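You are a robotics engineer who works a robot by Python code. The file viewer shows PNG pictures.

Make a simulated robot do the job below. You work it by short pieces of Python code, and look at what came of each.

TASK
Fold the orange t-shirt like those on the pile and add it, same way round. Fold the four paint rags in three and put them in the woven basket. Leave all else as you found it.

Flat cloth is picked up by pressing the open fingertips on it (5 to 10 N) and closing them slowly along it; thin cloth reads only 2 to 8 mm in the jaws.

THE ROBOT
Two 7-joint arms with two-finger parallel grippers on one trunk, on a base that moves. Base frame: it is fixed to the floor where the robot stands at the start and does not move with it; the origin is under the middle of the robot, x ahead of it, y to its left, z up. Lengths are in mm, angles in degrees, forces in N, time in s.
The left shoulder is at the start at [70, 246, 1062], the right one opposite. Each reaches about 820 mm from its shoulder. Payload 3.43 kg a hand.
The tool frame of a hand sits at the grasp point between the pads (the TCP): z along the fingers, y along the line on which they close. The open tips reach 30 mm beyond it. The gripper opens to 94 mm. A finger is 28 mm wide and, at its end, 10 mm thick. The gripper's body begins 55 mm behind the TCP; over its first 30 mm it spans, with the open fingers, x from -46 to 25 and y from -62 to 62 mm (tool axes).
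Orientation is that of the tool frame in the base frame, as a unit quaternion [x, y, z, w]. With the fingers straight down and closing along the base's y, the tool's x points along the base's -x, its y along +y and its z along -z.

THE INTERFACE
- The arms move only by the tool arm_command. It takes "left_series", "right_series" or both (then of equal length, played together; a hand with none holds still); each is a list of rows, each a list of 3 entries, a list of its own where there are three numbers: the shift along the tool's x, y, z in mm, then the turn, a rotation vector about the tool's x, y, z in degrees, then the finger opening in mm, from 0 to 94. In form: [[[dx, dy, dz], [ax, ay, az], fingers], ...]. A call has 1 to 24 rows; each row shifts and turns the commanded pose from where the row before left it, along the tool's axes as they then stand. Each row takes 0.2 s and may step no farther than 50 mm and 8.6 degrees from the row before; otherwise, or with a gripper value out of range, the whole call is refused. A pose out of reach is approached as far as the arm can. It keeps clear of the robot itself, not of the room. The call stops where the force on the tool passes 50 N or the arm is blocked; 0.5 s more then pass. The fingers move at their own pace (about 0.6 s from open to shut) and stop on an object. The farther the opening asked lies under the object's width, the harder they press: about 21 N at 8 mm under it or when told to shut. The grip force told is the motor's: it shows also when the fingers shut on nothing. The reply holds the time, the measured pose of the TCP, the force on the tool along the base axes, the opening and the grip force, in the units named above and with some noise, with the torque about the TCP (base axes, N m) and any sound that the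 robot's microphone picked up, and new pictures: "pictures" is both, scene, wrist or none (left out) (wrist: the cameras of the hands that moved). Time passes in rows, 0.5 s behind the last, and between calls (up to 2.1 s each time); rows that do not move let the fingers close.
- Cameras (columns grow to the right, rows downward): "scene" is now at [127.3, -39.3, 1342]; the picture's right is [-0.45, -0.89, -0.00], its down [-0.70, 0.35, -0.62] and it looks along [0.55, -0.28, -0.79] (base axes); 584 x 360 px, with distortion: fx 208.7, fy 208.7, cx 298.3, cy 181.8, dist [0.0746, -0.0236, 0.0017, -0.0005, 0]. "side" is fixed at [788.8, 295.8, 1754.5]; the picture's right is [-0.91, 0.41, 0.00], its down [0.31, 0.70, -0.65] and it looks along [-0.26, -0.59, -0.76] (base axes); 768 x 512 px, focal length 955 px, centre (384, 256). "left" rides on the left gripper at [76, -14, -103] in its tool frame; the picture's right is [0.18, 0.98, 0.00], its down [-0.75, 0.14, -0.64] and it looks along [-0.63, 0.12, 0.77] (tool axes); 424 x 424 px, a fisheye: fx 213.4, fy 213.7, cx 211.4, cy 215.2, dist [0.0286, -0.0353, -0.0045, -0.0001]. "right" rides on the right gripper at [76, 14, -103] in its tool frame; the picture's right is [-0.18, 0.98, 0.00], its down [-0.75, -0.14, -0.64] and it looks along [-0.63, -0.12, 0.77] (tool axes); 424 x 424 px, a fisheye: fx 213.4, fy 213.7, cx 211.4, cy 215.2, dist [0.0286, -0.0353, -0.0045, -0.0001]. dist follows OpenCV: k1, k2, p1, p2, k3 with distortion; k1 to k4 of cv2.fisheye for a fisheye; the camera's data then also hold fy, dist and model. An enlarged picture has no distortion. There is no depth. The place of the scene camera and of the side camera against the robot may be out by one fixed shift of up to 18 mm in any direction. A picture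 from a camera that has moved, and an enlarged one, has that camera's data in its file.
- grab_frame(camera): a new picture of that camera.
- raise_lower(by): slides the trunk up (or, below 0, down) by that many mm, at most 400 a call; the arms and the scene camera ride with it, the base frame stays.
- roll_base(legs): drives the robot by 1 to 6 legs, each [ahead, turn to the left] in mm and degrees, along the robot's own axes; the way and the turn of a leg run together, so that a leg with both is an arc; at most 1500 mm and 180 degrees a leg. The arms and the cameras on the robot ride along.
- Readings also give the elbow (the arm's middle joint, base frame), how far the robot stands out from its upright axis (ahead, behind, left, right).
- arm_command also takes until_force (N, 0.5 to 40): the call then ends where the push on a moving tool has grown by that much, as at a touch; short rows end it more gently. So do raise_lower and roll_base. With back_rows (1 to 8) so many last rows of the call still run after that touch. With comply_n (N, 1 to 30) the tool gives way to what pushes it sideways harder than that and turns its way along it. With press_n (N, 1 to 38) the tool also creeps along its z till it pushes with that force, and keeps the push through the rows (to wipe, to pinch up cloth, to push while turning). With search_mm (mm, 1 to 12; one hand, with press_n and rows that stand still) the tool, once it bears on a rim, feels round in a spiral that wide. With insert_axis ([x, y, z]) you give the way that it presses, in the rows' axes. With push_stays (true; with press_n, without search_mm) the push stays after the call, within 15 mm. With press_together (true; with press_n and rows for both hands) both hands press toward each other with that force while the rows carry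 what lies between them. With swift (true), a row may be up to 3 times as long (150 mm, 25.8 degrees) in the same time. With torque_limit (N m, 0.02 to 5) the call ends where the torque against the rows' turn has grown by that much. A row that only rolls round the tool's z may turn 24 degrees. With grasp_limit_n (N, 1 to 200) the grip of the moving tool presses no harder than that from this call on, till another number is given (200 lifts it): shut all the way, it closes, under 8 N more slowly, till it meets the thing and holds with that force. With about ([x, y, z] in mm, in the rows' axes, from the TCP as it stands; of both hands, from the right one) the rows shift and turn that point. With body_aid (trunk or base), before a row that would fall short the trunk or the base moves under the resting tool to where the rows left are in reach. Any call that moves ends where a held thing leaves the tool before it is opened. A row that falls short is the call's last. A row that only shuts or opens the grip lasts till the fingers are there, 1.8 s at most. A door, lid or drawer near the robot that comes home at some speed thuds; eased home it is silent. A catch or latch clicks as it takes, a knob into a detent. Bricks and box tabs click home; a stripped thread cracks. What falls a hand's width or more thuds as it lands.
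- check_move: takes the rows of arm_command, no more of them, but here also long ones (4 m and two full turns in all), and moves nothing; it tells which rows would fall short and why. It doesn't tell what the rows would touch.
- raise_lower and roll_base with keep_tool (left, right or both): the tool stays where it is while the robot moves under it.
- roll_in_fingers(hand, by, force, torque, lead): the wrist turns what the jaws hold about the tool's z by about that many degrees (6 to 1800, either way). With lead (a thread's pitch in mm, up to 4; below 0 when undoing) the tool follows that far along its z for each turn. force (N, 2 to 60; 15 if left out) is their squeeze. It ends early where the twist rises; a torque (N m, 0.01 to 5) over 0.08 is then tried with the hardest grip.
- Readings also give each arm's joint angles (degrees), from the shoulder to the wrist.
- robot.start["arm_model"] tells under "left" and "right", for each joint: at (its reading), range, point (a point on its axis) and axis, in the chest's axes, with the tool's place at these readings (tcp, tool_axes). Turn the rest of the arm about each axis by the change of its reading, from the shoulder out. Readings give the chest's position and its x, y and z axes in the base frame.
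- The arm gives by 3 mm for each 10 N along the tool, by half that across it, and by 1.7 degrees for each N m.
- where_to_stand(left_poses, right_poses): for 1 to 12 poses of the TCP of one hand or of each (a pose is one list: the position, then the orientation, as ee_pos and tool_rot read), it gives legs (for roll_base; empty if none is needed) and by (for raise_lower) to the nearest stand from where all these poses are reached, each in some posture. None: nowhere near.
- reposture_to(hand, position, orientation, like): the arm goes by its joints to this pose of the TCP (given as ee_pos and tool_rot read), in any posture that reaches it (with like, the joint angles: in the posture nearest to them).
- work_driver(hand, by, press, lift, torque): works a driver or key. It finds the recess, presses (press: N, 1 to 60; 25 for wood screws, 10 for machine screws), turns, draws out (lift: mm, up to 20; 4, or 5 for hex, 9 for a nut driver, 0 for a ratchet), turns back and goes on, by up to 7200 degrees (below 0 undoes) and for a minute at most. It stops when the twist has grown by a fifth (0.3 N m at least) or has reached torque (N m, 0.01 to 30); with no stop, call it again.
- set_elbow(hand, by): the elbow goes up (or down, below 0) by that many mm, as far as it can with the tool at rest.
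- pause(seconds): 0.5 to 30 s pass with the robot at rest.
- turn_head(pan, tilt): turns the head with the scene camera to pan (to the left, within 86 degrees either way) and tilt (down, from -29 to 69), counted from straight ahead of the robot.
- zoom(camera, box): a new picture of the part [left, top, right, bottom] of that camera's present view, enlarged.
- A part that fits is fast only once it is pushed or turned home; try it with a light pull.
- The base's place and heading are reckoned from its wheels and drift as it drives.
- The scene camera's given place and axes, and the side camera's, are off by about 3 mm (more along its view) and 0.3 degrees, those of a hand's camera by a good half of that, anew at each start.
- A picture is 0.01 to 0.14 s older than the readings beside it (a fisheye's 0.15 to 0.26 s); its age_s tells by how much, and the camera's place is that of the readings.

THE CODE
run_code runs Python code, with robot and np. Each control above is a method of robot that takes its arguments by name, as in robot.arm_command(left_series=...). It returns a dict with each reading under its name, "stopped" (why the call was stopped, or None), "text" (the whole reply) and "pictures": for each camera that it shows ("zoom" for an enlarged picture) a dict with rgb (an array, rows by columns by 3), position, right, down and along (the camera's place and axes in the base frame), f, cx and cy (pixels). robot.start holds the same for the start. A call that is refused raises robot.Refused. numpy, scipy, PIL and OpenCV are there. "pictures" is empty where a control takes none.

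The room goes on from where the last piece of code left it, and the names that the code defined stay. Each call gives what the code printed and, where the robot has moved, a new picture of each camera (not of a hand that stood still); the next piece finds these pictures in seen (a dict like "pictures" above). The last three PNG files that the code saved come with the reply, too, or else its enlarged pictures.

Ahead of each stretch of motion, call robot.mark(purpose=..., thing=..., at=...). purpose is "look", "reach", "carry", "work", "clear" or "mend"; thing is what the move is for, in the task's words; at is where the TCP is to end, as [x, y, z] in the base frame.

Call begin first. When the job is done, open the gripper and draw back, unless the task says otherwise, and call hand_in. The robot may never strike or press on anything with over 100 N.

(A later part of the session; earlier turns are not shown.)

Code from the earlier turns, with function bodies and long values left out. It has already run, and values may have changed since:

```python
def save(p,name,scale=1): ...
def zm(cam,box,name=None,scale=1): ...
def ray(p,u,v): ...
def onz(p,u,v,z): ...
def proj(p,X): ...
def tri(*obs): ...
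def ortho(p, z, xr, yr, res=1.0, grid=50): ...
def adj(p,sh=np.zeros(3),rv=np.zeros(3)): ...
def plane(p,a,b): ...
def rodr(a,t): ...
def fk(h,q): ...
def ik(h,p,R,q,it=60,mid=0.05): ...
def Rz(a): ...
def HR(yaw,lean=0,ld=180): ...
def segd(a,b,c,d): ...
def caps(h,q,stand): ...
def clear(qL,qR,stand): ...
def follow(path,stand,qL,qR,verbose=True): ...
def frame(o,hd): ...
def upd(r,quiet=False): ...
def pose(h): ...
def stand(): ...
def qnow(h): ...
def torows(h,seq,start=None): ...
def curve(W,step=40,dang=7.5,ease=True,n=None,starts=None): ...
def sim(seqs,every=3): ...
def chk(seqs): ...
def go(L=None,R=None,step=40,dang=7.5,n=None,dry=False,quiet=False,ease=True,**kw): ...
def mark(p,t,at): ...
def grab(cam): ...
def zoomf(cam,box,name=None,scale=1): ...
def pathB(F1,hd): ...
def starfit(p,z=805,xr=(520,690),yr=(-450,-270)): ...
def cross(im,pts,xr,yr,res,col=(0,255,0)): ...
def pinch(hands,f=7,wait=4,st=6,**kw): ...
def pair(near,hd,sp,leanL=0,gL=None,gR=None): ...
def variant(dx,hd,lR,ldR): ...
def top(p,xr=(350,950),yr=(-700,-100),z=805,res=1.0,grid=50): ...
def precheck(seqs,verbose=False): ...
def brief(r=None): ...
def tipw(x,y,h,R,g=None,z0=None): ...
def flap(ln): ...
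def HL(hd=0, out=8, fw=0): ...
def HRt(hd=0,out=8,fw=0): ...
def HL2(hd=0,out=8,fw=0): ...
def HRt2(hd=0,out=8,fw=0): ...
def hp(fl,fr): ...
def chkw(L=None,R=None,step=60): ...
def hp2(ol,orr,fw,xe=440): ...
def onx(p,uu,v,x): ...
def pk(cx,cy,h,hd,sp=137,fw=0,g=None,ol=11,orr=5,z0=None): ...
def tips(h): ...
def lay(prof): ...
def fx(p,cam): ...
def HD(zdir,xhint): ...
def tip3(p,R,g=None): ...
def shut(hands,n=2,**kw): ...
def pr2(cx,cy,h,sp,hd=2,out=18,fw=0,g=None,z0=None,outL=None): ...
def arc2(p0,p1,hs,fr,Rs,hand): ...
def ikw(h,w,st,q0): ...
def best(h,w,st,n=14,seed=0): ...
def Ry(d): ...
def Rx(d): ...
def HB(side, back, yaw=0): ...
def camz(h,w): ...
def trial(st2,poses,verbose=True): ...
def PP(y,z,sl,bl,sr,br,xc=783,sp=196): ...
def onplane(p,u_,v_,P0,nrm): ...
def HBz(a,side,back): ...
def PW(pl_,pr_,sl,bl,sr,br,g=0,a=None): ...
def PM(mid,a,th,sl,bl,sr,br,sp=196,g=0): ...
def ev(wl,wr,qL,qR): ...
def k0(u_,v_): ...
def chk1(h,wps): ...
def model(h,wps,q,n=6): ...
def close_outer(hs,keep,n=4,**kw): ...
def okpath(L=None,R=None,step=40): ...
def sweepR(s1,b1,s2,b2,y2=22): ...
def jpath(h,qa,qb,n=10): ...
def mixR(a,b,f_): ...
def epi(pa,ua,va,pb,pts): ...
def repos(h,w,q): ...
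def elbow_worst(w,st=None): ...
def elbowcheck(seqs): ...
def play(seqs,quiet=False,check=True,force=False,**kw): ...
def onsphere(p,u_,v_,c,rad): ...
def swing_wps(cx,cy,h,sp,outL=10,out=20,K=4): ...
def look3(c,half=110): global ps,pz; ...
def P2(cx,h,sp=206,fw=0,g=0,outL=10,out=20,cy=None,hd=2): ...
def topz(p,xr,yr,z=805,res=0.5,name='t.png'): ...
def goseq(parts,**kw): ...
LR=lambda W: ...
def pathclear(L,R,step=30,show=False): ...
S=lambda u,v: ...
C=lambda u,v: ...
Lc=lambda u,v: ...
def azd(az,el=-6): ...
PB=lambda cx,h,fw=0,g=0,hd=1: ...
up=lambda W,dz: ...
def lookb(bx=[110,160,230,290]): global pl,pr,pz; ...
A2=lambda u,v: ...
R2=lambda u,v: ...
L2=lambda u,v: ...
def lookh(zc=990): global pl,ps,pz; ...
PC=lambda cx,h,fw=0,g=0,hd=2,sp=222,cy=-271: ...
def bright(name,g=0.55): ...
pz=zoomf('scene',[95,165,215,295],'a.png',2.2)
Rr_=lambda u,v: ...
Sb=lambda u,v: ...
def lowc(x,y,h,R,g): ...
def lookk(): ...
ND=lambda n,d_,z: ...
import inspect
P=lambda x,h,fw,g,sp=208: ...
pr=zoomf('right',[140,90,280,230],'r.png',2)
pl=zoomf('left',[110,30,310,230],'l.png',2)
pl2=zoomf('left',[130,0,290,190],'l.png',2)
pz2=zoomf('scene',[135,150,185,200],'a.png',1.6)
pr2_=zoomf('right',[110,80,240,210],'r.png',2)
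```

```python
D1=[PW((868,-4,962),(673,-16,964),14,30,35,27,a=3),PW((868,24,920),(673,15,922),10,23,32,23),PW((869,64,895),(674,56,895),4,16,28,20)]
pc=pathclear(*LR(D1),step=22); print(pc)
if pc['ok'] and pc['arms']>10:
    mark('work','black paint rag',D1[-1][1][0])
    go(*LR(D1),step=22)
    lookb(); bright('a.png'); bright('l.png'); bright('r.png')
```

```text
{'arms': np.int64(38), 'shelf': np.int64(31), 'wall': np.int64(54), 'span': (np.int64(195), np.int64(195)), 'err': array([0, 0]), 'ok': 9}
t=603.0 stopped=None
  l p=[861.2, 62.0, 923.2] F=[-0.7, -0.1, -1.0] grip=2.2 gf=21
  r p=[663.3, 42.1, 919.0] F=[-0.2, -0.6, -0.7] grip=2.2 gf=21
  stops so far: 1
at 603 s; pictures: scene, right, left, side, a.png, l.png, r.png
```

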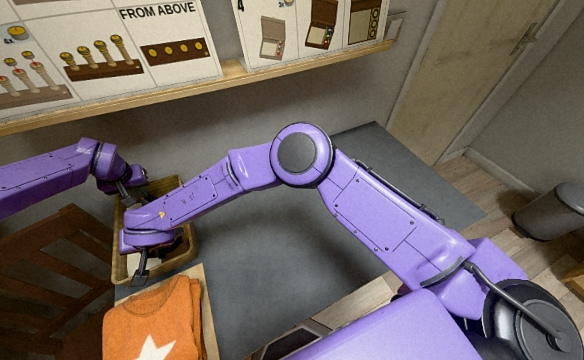

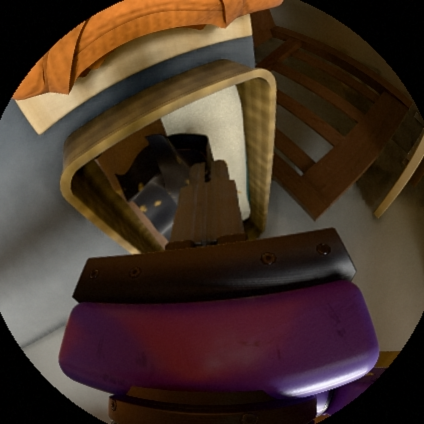

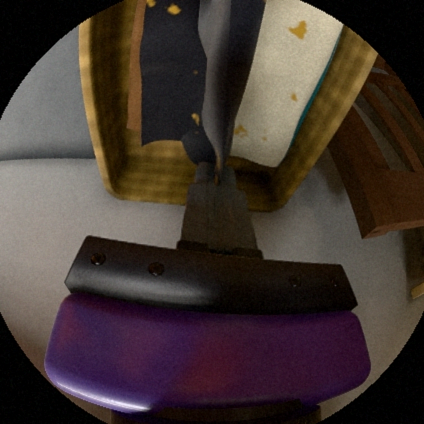

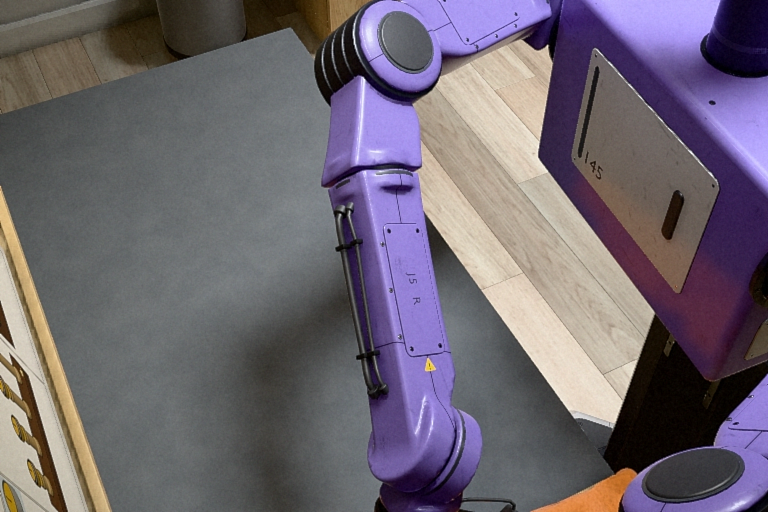

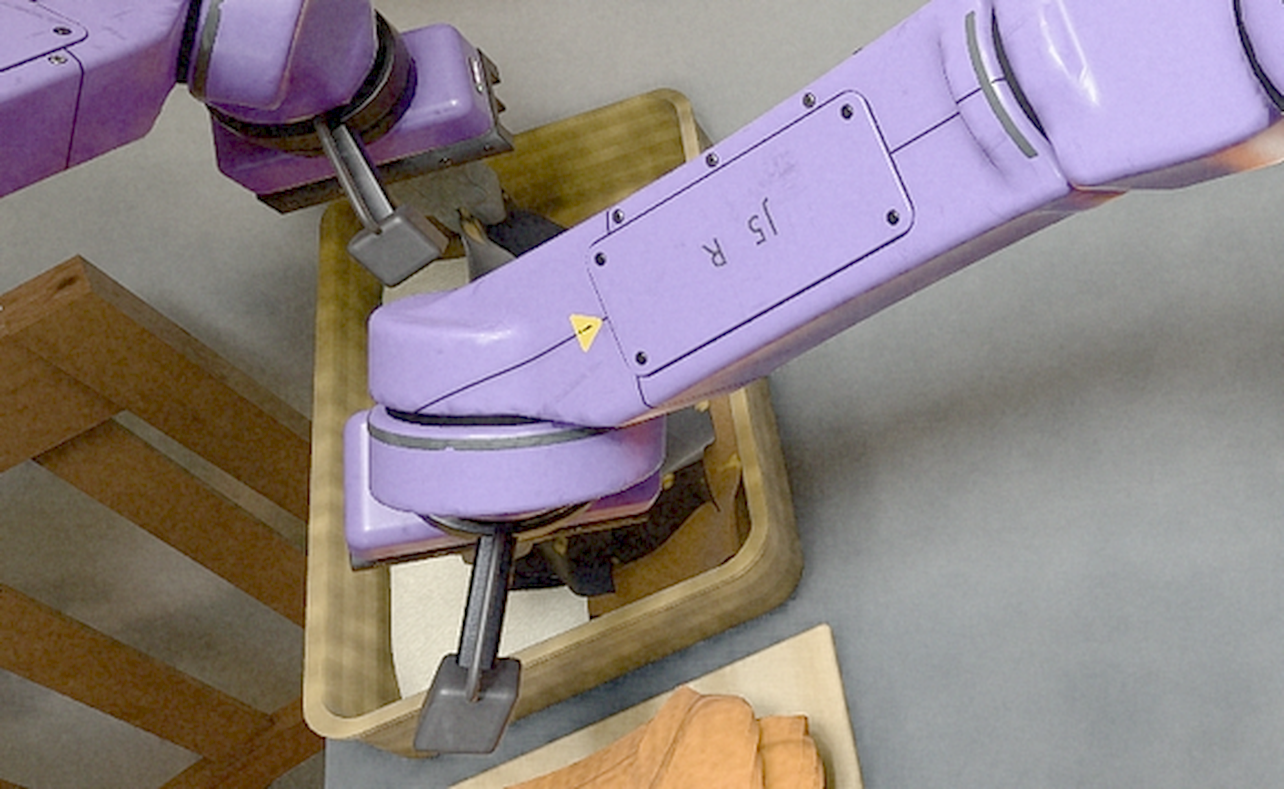

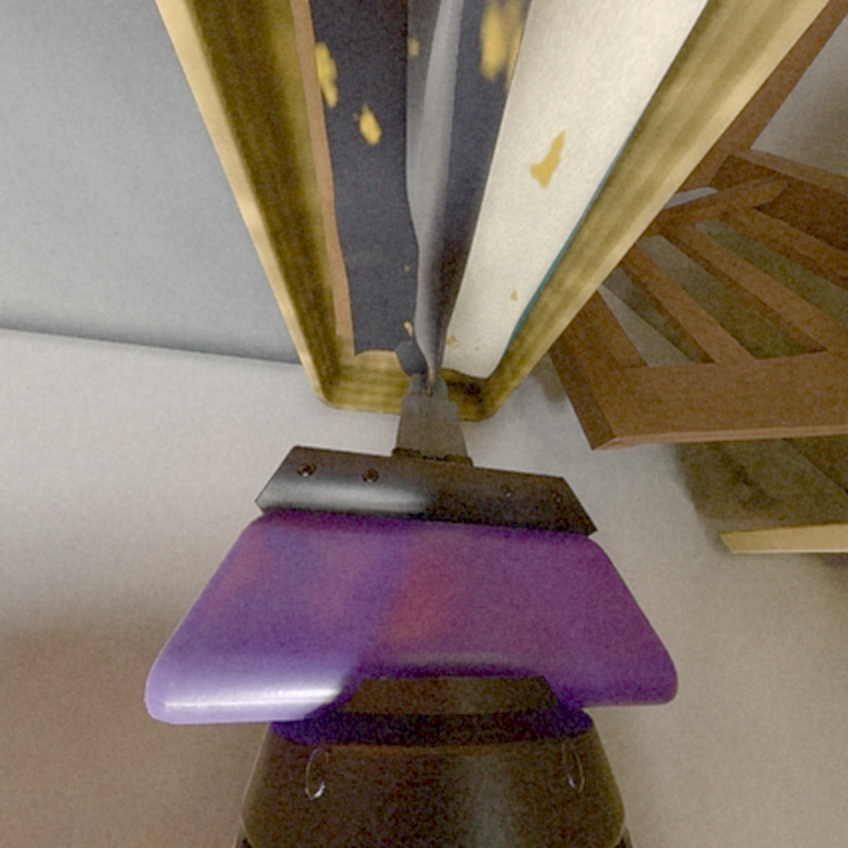

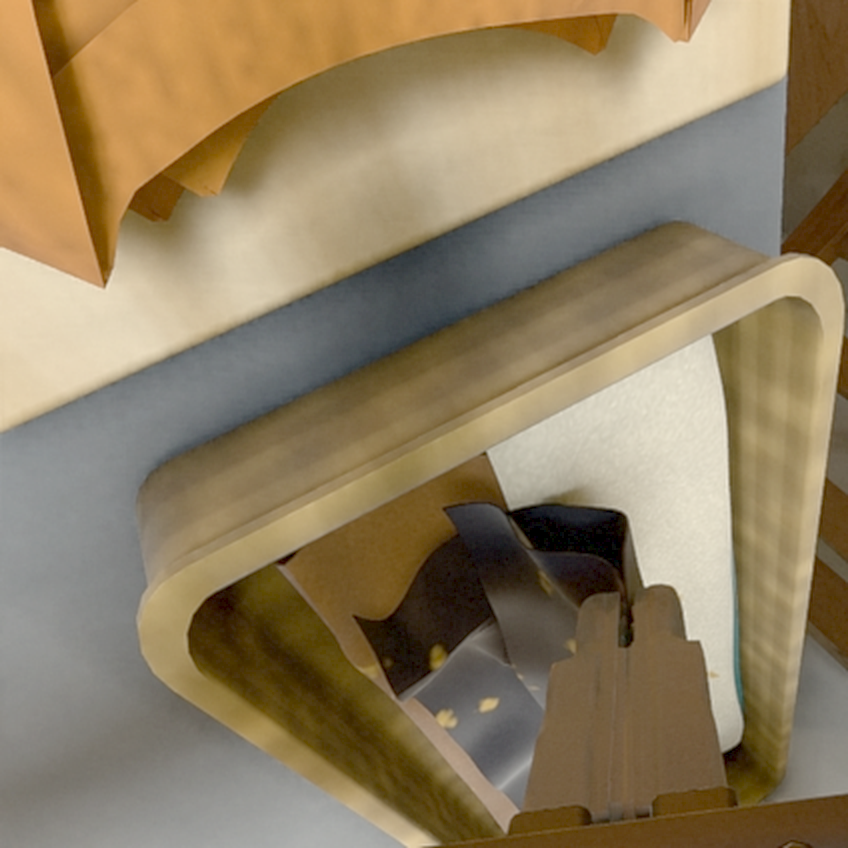

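```python
pr2_=zoomf('right',[105,115,225,235],'r.png',2); bright('r.png',0.4)
pz2=zoomf('scene',[135,232,185,272],'a.png',1.7); bright('a.png',0.4)
pl2=zoomf('left',[110,0,290,180],'l.png',2); bright('l.png',0.4)
```

```text
at 603 s; pictures: r.png, a.png, l.png
```

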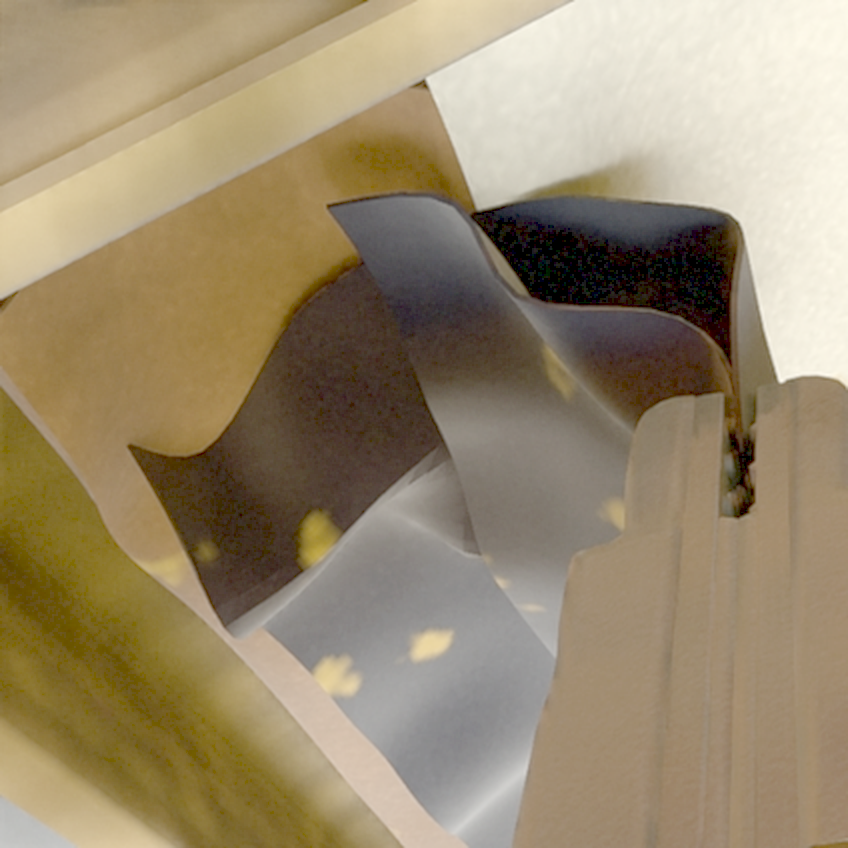

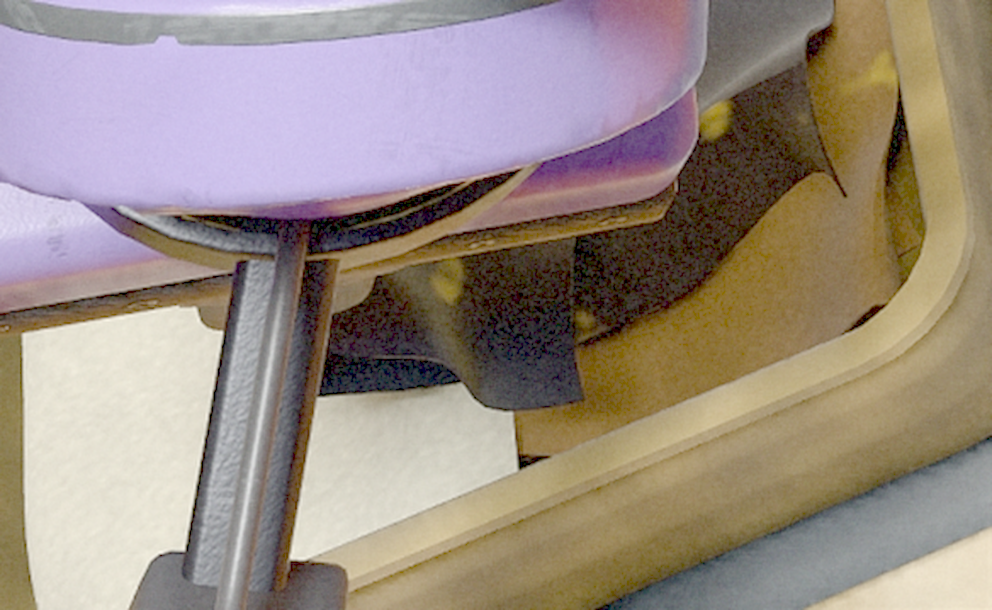

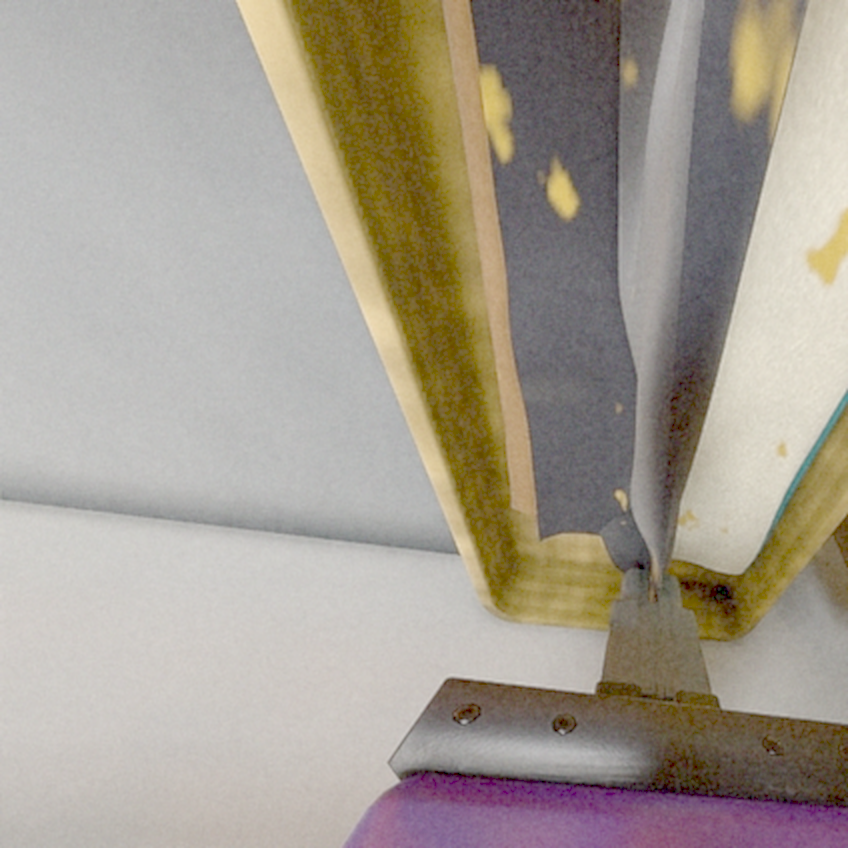

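```python
T=lambda a,b:tri((pz2,a[0]/1.7,a[1]/1.7),(pr2_,b[0]/2,b[1]/2))
print('near bottom corner',T((846,196),(128,445)))
print('ridge end',T((808,38),(235,637)))
print('spot',T((715,120),(316,538)))
print('flap near corner',T((584,401),(327,206)))
print('flap spot',T((447,280),(560,372)))
print('valley',T((820,172),(195,457)))
print('edge',epi(pr2_,300/2,305/2,pz2,[(580/1.7,350/1.7),(650/1.7,315/1.7),(715/1.7,272/1.7),(770/1.7,205/1.7)]))
for n,(u,v) in dict(far=(541,541),m1=(512,350),m2=(490,160),m3=(472,0)).items(): print(n,onz(pl2,u/2,v/2,823).round())
for n,(u,v) in dict(a=(270,633),b=(340,720),c=(450,830)).items(): print(n,onz(pr2_,u/2,v/2,825).round())
```

```text
near bottom corner (array([685.9,  -9.1, 815.8]), [0.1, 0.1])
ridge end (array([713. , -11.9, 833.9]), [0.4, 0.4])
spot (array([702.1,   7. , 834.2]), [0.1, 0.1])
flap near corner (array([647.1,  29.9, 845.3]), [0.4, 0.4])
flap spot (array([673.6,  46.2, 858.9]), [0.0, 0.0])
valley (array([696.5,  -3. , 811.1]), [0.4, 0.4])
edge (array([665.1,  22.1, 834.4]), 0.0)
far [905.   1. 823.]
m1 [808.  -5. 823.]
m2 [764.  -5. 823.]
m3 [743.  -6. 823.]
a [725.  -9. 825.]
b [754.  -9. 825.]
c [805.  -5. 825.]
at 603 s; pictures: none, as the robot has not moved
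```

```python
Da=[PW((876,70,896),(681,65,898),4,16,28,20),PW((883,76,894),(688,73,896),3,15,27,19)]
pc=pathclear(*LR(Da),step=12); print(pc)
if pc['ok'] and pc['arms']>10:
    mark('work','black paint rag',Da[-1][1][0])
    go(*LR(Da),step=10)
    pr2_=zoomf('right',[95,105,235,245],'r.png',2); bright('r.png',0.4)
    pz2=zoomf('scene',[135,232,185,272],'a.png',1.7); bright('a.png',0.4)
    pl2=zoomf('left',[110,0,290,180],'l.png',2); bright('l.png',0.4)
```

```text
{'arms': np.int64(50), 'shelf': np.int64(25), 'wall': np.int64(37), 'span': (np.int64(195), np.int64(196)), 'err': array([0, 0]), 'ok': 4}
t=604.8 stopped=None
  l p=[875.9, 74.6, 922.9] F=[-0.7, -0.4, -0.7] grip=2.2 gf=21
  r p=[679.1, 59.6, 921.7] F=[-1.0, -0.4, -0.3] grip=2.2 gf=21
  stops so far: 1
at 605 s; pictures: scene, right, left, side, r.png, a.png, l.png
```

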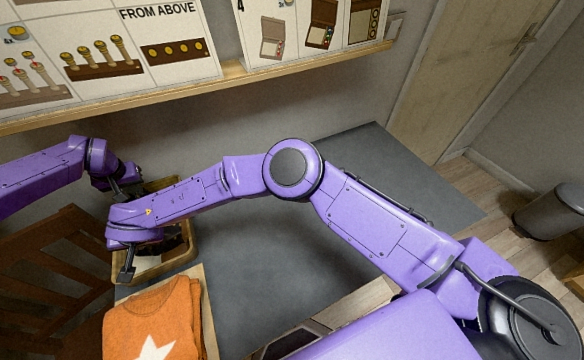

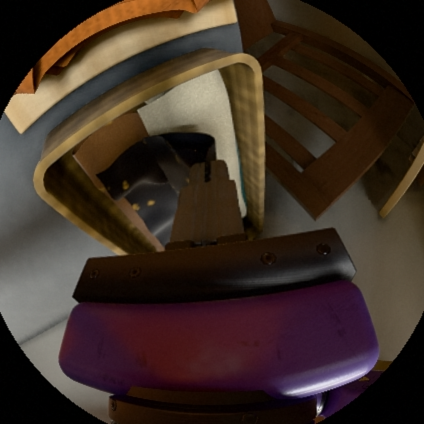

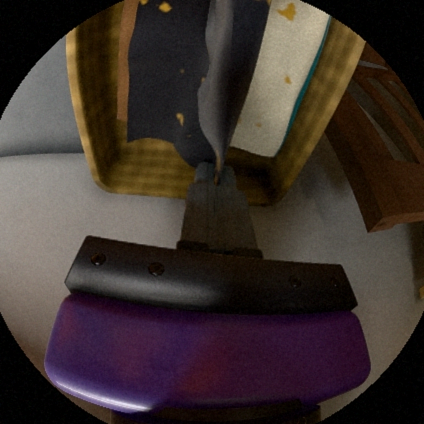

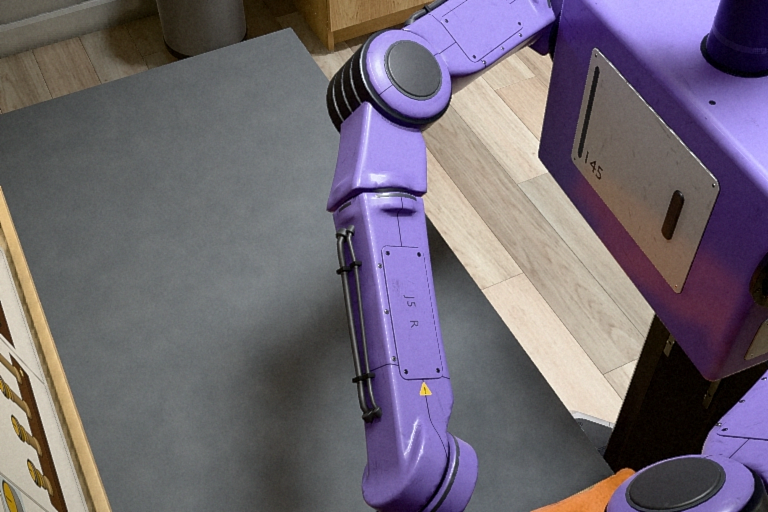

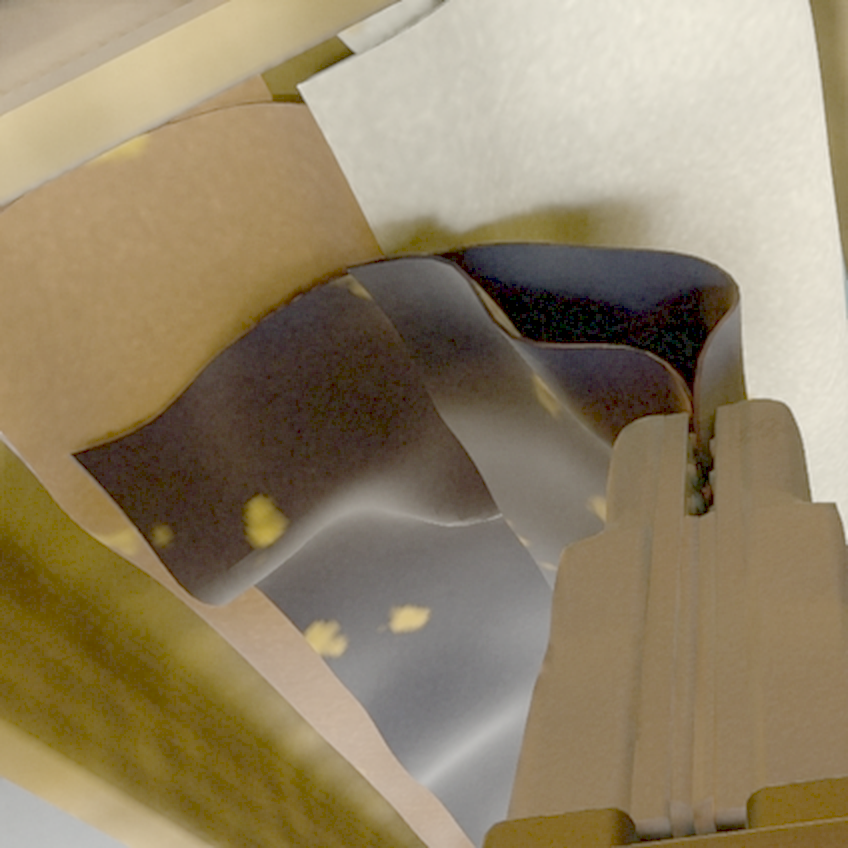

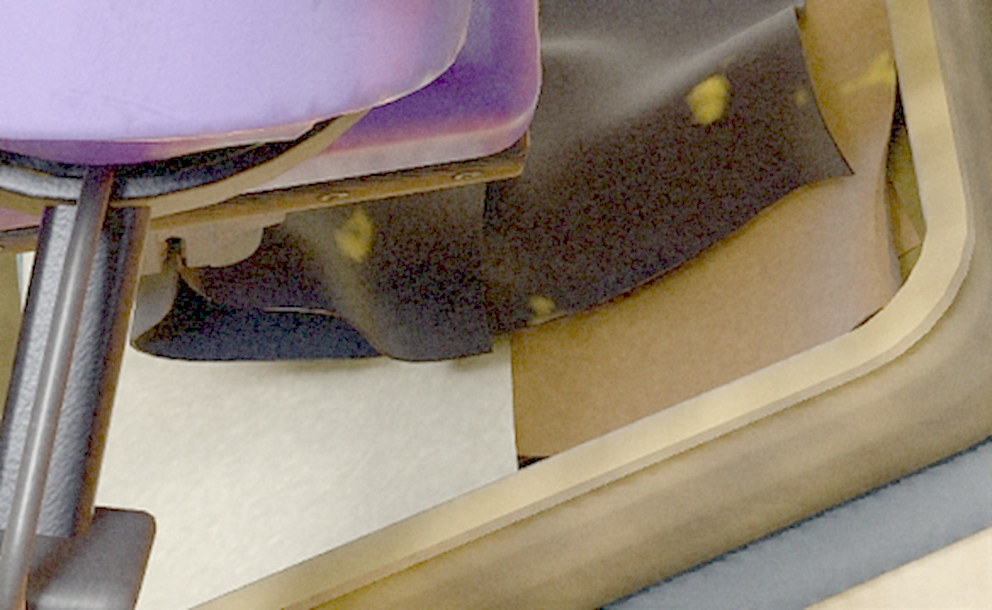

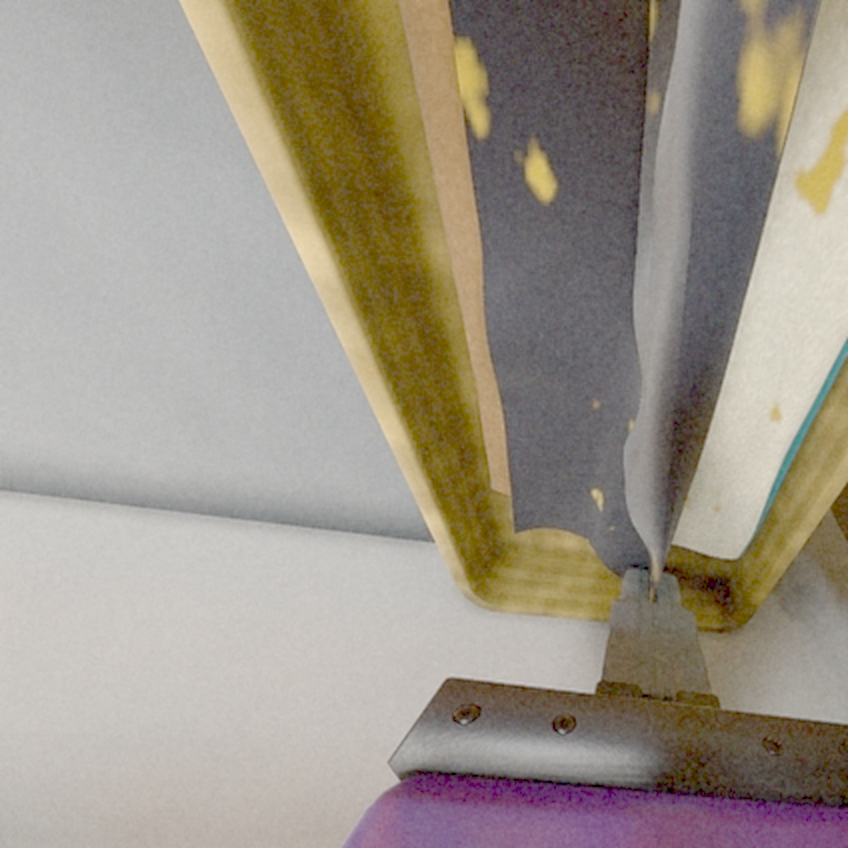

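```python
print('near bottom corner',T((853,175),(72,454)))
print('ridge end',T((797,8),(215,603)))
print('spot',T((708,98),(264,520)))
print('flap near corner',T((492,351),(347,267)))
print('flap spot',T((355,235),(546,395)))
print('edge spot',T((540,308),(358,287)))
print('ridge knee',T((575,42),(375,500)))
print('edge',epi(pr2_,215/2,350/2,pz2,[(560/1.7,318/1.7),(650/1.7,283/1.7),(715/1.7,245/1.7),(790/1.7,192/1.7)]))
for n,(u,v) in dict(far=(514,531),m1=(490,350),m2=(475,140),m3=(452,0)).items(): print(n,onz(pl2,u/2,v/2,823).round())
for n,(u,v) in dict(a=(258,588),b=(340,680),c=(420,785)).items(): print(n,onz(pr2_,u/2,v/2,822).round())
print('spots',tri((pr2_,408/2,618/2),(pl2,539/2,172/2)),tri((pr2_,327/2,638/2),(pl2,472/2,85/2)))
```

```text
near bottom corner (array([689.7, -11. , 816.3]), [0.2, 0.2])
ridge end (array([724.7,  -8.2, 827.5]), [0.6, 0.6])
spot (array([709.9,   9.5, 830.2]), [0.3, 0.3])
flap near corner (array([662. ,  43.8, 848.5]), [0.2, 0.2])
flap spot (array([689. ,  61.2, 860.1]), [0.1, 0.1])
edge spot (array([680. ,  44.8, 826.2]), [0.1, 0.1])
ridge knee (array([726.6,  29.9, 829.9]), [6.8, 6.8])
edge (array([683.7,  18.9, 817.8]), 0.0)
far [912.  -6. 823.]
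m1 [821.  -3. 823.]
m2 [773.   3. 823.]
m3 [755.   2. 823.]
a [731.  -2. 822.]
b [767.  -2. 822.]
c [820.  -5. 822.]
spots (array([774.6,  18. , 808.4]), [0.5, 0.5]) (array([7.640e+02, 3.000e-01, 8.113e+02]), [0.2, 0.2])
at 605 s; pictures: none, as the robot has not moved
```

```python
D2=[PW((883,81,884),(688,79,885),4,14,26,19),PW((882,68,875),(687,64,876),6,14,21,18),PW((881,44,860),(686,40,861),8,12,14,17),PW((880,17,834),(685,13,835),9,11,9,16)]
pc=pathclear(*LR(D2),step=16); print(pc)
if pc['ok'] and pc['arms']>10 and pc['shelf']>10:
    mark('work','black paint rag',D2[-1][1][0])
    go(*LR(D2),step=16)
    pr2_=zoomf('right',[130,90,310,270],'r.png',2); bright('r.png',0.4)
    pz2=zoomf('scene',[110,170,210,290],'a.png',2); bright('a.png',0.45)
    pl2=zoomf('left',[120,0,340,220],'l.png',2); bright('l.png',0.4)
```

```text
{'arms': np.int64(9), 'shelf': np.int64(28), 'wall': np.int64(36), 'span': (np.int64(195), np.int64(195)), 'err': array([0, 0]), 'ok': 8}
at 605 s; pictures: scene, side
```

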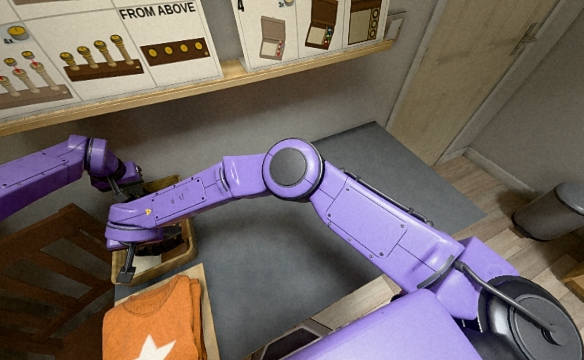

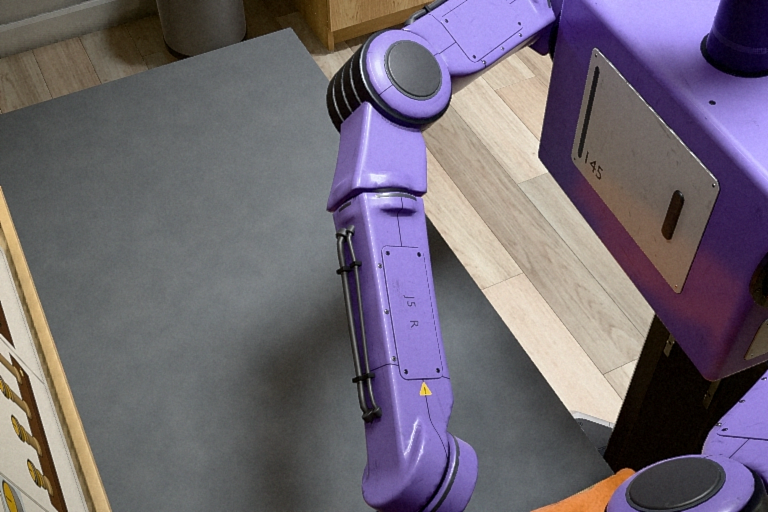

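```python
pathclear(*LR(D2),step=16,show=True)
for sl,bl,sr,br in [(9,11,9,16),(9,9,9,18),(9,11,12,18),(6,11,12,16),(6,9,12,18),(9,9,12,18),(12,9,9,18)]:
    D=D2[:2]+[PW((881,44,860),(686,40,861),sl-1,bl+1,sr+5,br+1),PW((880,17,834),(685,13,835),sl,bl,sr,br)]
    print((sl,bl,sr,br),pathclear(*LR(D),step=16))
```

```text
[883.  80. 888.] [688.  78. 890.] (51, 28, 36, 195, 0, 0) [  94.  -20.   66.   61.   76.   49. -103.]
[883.  78. 880.] [688.  75. 881.] (52, 34, 36, 195, 0, 0) [  89.  -20.   71.   59.   68.   55. -107.]
[882.  64. 872.] [687.  60. 874.] (40, 41, 37, 195, 0, 0) [  89.  -20.   72.   58.   67.   60. -111.]
[881.  51. 865.] [686.  47. 866.] (29, 47, 36, 195, 0, 0) [  88.  -20.   72.   58.   65.   64. -114.]
[881.  39. 856.] [686.  36. 857.] (20, 54, 36, 195, 0, 0) [  87.  -20.   72.   57.   64.   68. -117.]
[881.  28. 846.] [685.  25. 847.] (14, 63, 36, 195, 0, 0) [  86.  -19.   72.   58.   62.   70. -118.]
[880.  20. 838.] [685.  17. 839.] (10, 70, 36, 195, 0, 0) [  85.  -19.   72.   58.   60.   71. -119.]
[880.  17. 834.] [685.  13. 835.] (9, 74, 36, 195, 0, 0) [  84.  -19.   73.   58.   59.   72. -120.]
(9, 11, 9, 16) {'arms': np.int64(9), 'shelf': np.int64(28), 'wall': np.int64(36), 'span': (np.int64(195), np.int64(195)), 'err': array([0, 0]), 'ok': 8}
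(9, 9, 9, 18) {'arms': np.int64(11), 'shelf': np.int64(28), 'wall': np.int64(32), 'span': (np.int64(195), np.int64(195)), 'err': array([1, 0]), 'ok': 8}
(9, 11, 12, 18) {'arms': np.int64(21), 'shelf': np.int64(28), 'wall': np.int64(36), 'span': (np.int64(195), np.int64(195)), 'err': array([0, 0]), 'ok': 8}
(6, 11, 12, 16) {'arms': np.int64(23), 'shelf': np.int64(27), 'wall': np.int64(36), 'span': (np.int64(195), np.int64(195)), 'err': array([0, 0]), 'ok': 8}
(6, 9, 12, 18) {'arms': np.int64(26), 'shelf': np.int64(27), 'wall': np.int64(33), 'span': (np.int64(195), np.int64(195)), 'err': array([2, 0]), 'ok': 8}
(9, 9, 12, 18) {'arms': np.int64(19), 'shelf': np.int64(28), 'wall': np.int64(32), 'span': (np.int64(195), np.int64(195)), 'err': array([1, 0]), 'ok': 8}
(12, 9, 9, 18) {'arms': np.int64(4), 'shelf': np.int64(28), 'wall': np.int64(32), 'span': (np.int64(195), np.int64(195)), 'err': array([0, 0]), 'ok': 8}
at 605 s; pictures: scene, side
```

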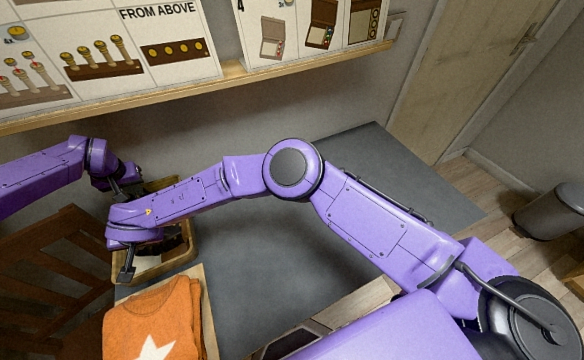

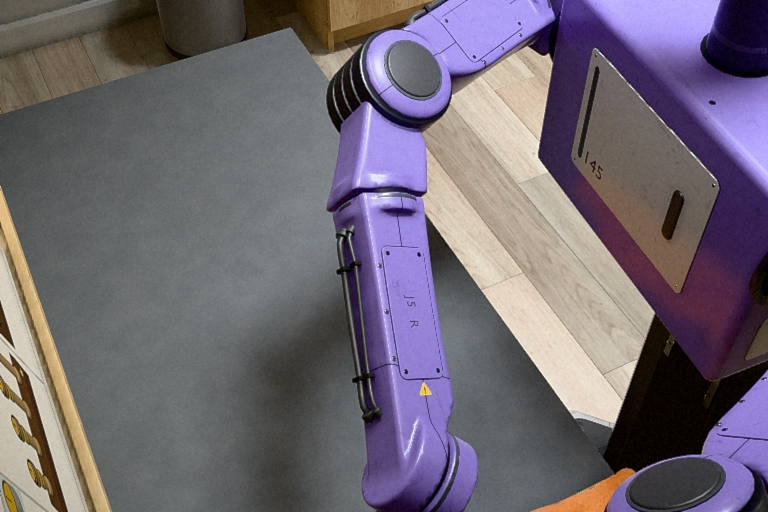

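```python
D2=[PW((883,81,884),(688,79,885),4,14,26,19),PW((882,68,875),(687,64,876),6,14,22,18),PW((881,44,860),(686,40,861),7,12,17,18),PW((880,17,834),(685,13,835),8,11,13,18)]
pc=pathclear(*LR(D2),step=16); print(pc)
if pc['ok'] and pc['arms']>10 and pc['shelf']>10:
    mark('work','black paint rag',D2[-1][1][0])
    go(*LR(D2),step=16)
    pr2_=zoomf('right',[130,90,310,270],'r.png',2); bright('r.png',0.4)
    pz2=zoomf('scene',[110,170,210,290],'a.png',2); bright('a.png',0.45)
    pl2=zoomf('left',[120,0,340,220],'l.png',2); bright('l.png',0.4)
```

```text
{'arms': np.int64(26), 'shelf': np.int64(28), 'wall': np.int64(36), 'span': (np.int64(195), np.int64(195)), 'err': array([0, 0]), 'ok': 8}
t=607.3 stopped=None
  l p=[874.0, 12.8, 863.1] F=[-0.5, -0.2, -0.6] grip=2.2 gf=21
  r p=[675.9, 6.7, 862.5] F=[-0.1, 0.3, -0.4] grip=2.2 gf=20
  stops so far: 1
at 607 s; pictures: scene, right, left, side, r.png, a.png, l.png
```

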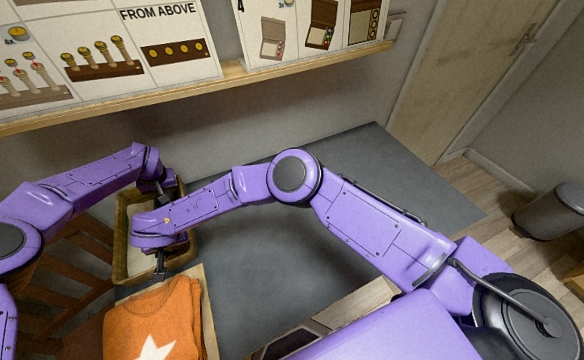

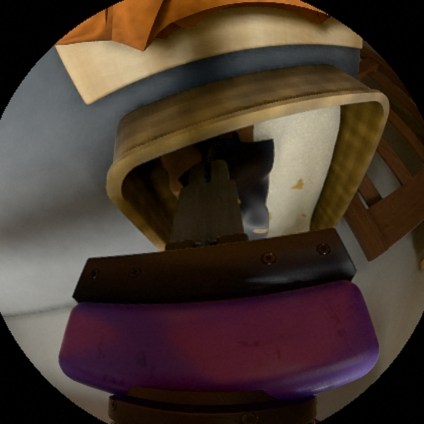

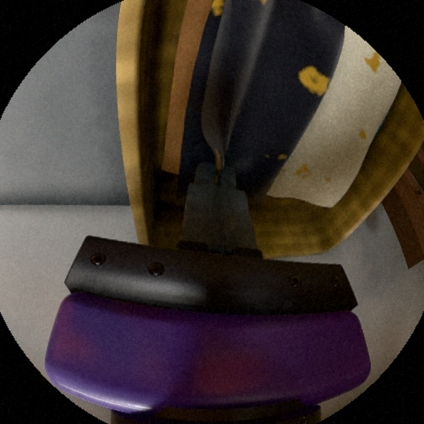

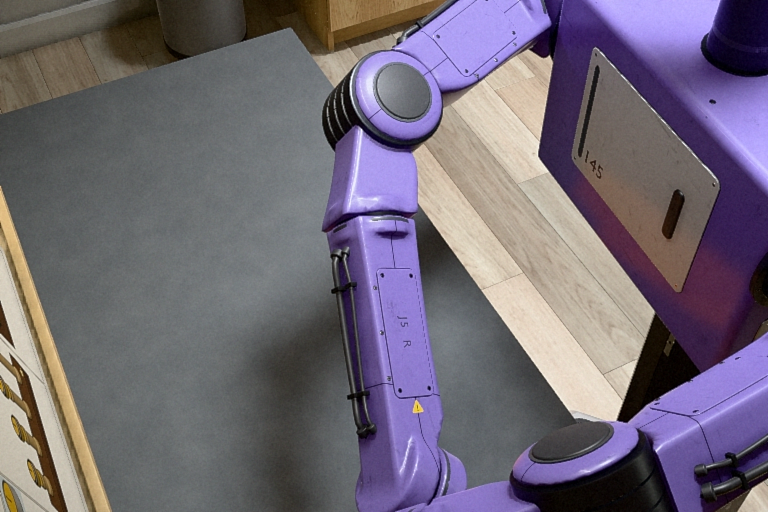

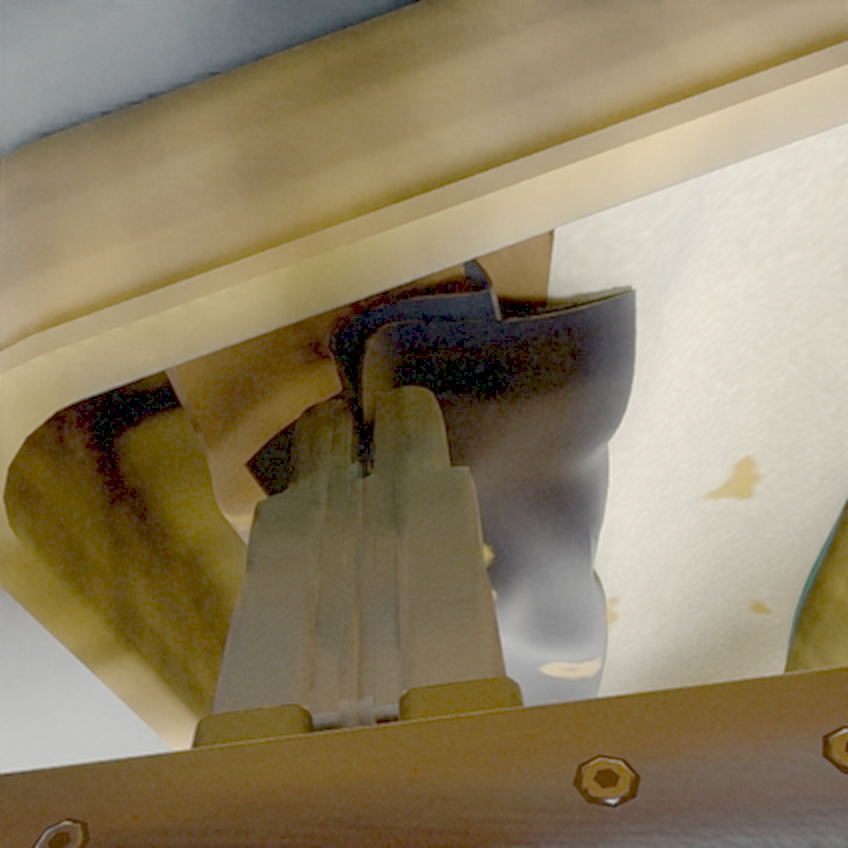

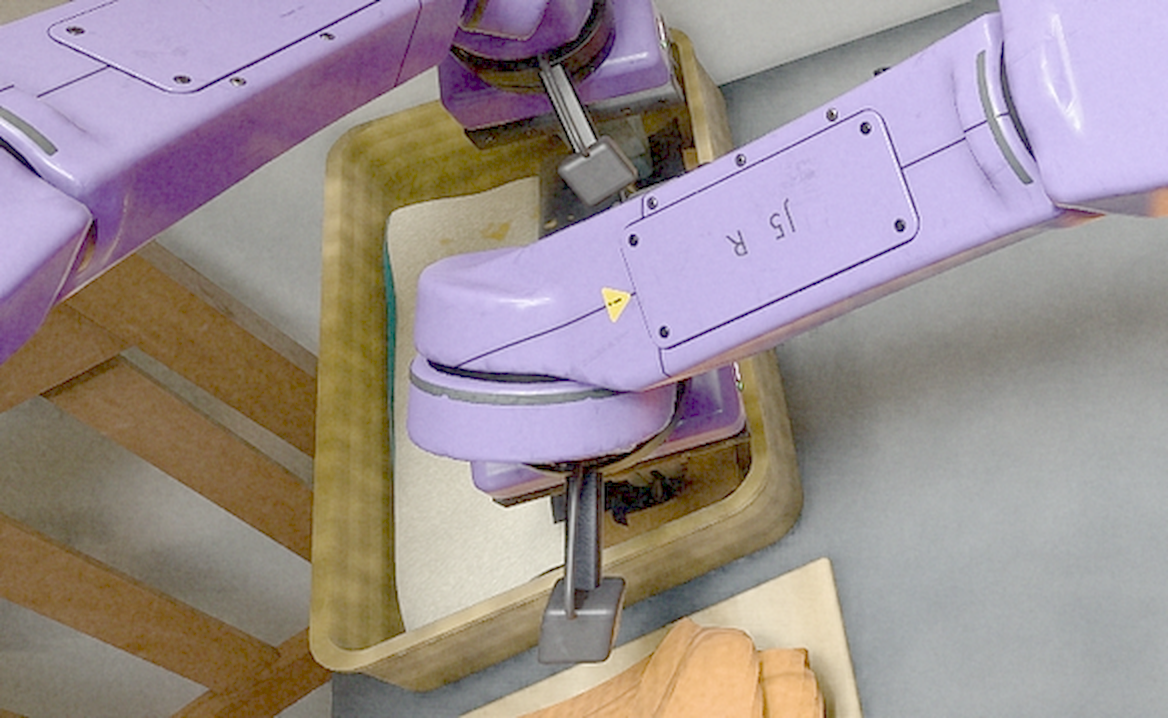

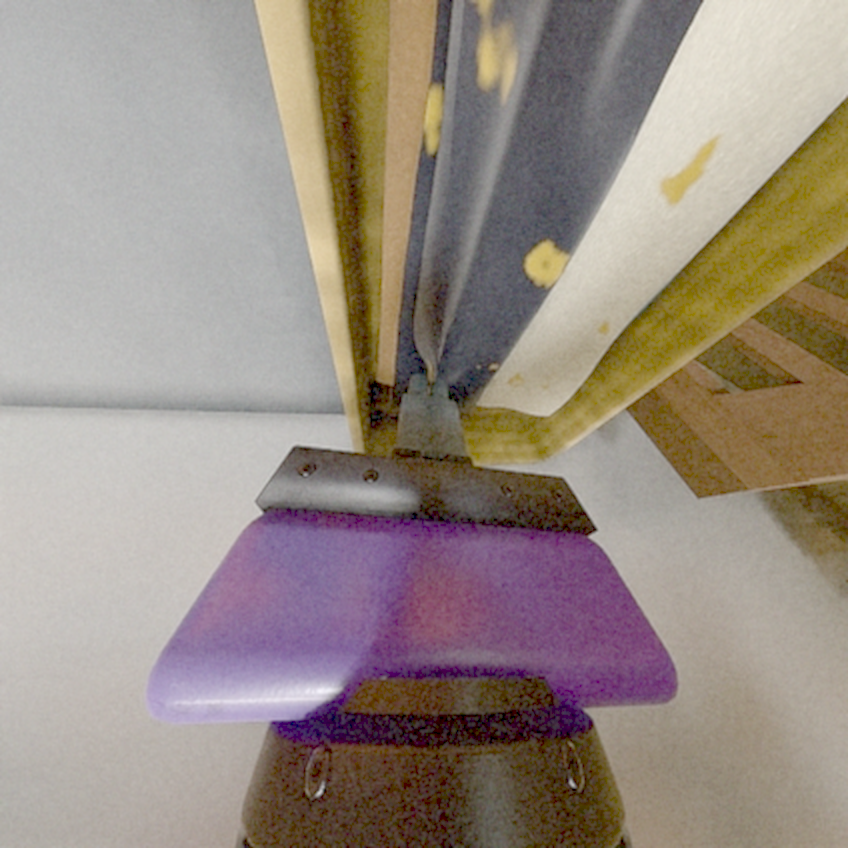

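```python
print(tips('left').round(),tips('right').round())
print('fold near corner',tri((pz2,552/2,522/2),(pr2_,635/2,289/2)))
for z in (822,830):
    print(z,'fold R',[onz(pr2_,u/2,v/2,z).round() for u,v in [(635,289),(630,400),(608,450),(596,560),(605,680)]])
    print(z,'fold L',[onz(pl2,u/2,v/2,z).round() for u,v in [(700,0),(640,130),(565,260),(475,405)]])
for z in (812,818):
    print(z,'bottom L',[onz(pl2,u/2,v/2,z).round() for u,v in [(437,0),(424,120),(410,230),(394,380)]],'near',onz(pr2_,247/2,463/2,z).round())
print('far fold corner',tri((pz2,538/2,178/2),(pl2,475/2,405/2)))
```

```text
[880.  17. 834.] [685.  13. 835.]
fold near corner (array([676. ,  68.8, 820.9]), [0.5, 0.5])
822 fold R [array([675.,  68., 822.]), array([703.,  70., 822.]), array([717.,  66., 822.]), array([760.,  66., 822.]), array([836.,  74., 822.])]
822 fold L [array([731.,  72., 822.]), array([752.,  77., 822.]), array([791.,  78., 822.]), array([902.,  74., 822.])]
830 fold R [array([668.,  63., 830.]), array([694.,  65., 830.]), array([707.,  61., 830.]), array([747.,  61., 830.]), array([818.,  69., 830.])]
830 fold L [array([734.,  66., 830.]), array([753.,  71., 830.]), array([790.,  72., 830.]), array([894.,  68., 830.])]
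812 bottom L [array([745.,  -3., 812.]), array([765.,  -3., 812.]), array([796.,  -4., 812.]), array([889.,  -4., 812.])] near [696. -11. 812.]
818 bottom L [array([747.,  -4., 818.]), array([766.,  -3., 818.]), array([795.,  -4., 818.]), array([884.,  -4., 818.])] near [690. -10. 818.]
far fold corner (array([889.4,  65.5, 832.9]), [1.6, 1.6])
at 607 s; pictures: none, as the robot has not moved
```

```python
E1=[PW((880,17,833),(685,12,834),8,11,12,18,g=14)]
E2=[PW((880,13,836),(685,8,837),6,11,10,18,g=15),PW((879,7,850),(685,2,851),4,12,9,18,g=15),PW((876,6,880),(685,0,881),4,16,13,20,g=16),PW((864,4,916),(680,-9,916),8,22,23,24,g=26)]
pc=pathclear(*LR(E1+E2),step=20); print(pc)
if pc['ok'] and pc['arms']>10 and pc['shelf']>10:
    mark('clear','black paint rag',E2[-1][1][0])
    goseq([LR(E1)+(20,1),LR(E2)+(20,None)])
    pr2_=zoomf('right',[130,90,310,270],'r.png',2); bright('r.png',0.4)
    pz2=zoomf('scene',[110,170,210,290],'a.png',2); bright('a.png',0.45)
    pl2=zoomf('left',[120,0,340,220],'l.png',2); bright('l.png',0.4)
```

```text
{'arms': np.int64(25), 'shelf': np.int64(33), 'wall': np.int64(36), 'span': (np.int64(184), np.int64(195)), 'err': array([0, 0]), 'ok': 7}
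t=609.2 stopped=None
  l p=[852.9, -0.6, 943.3] F=[-0.1, 0.5, -0.7] grip=24.2 gf=0
  r p=[668.1, -20.3, 940.9] F=[-0.9, 0.0, -1.2] grip=24.2 gf=0
  stops so far: 1
at 609 s; pictures: scene, right, left, side, r.png, a.png, l.png
```

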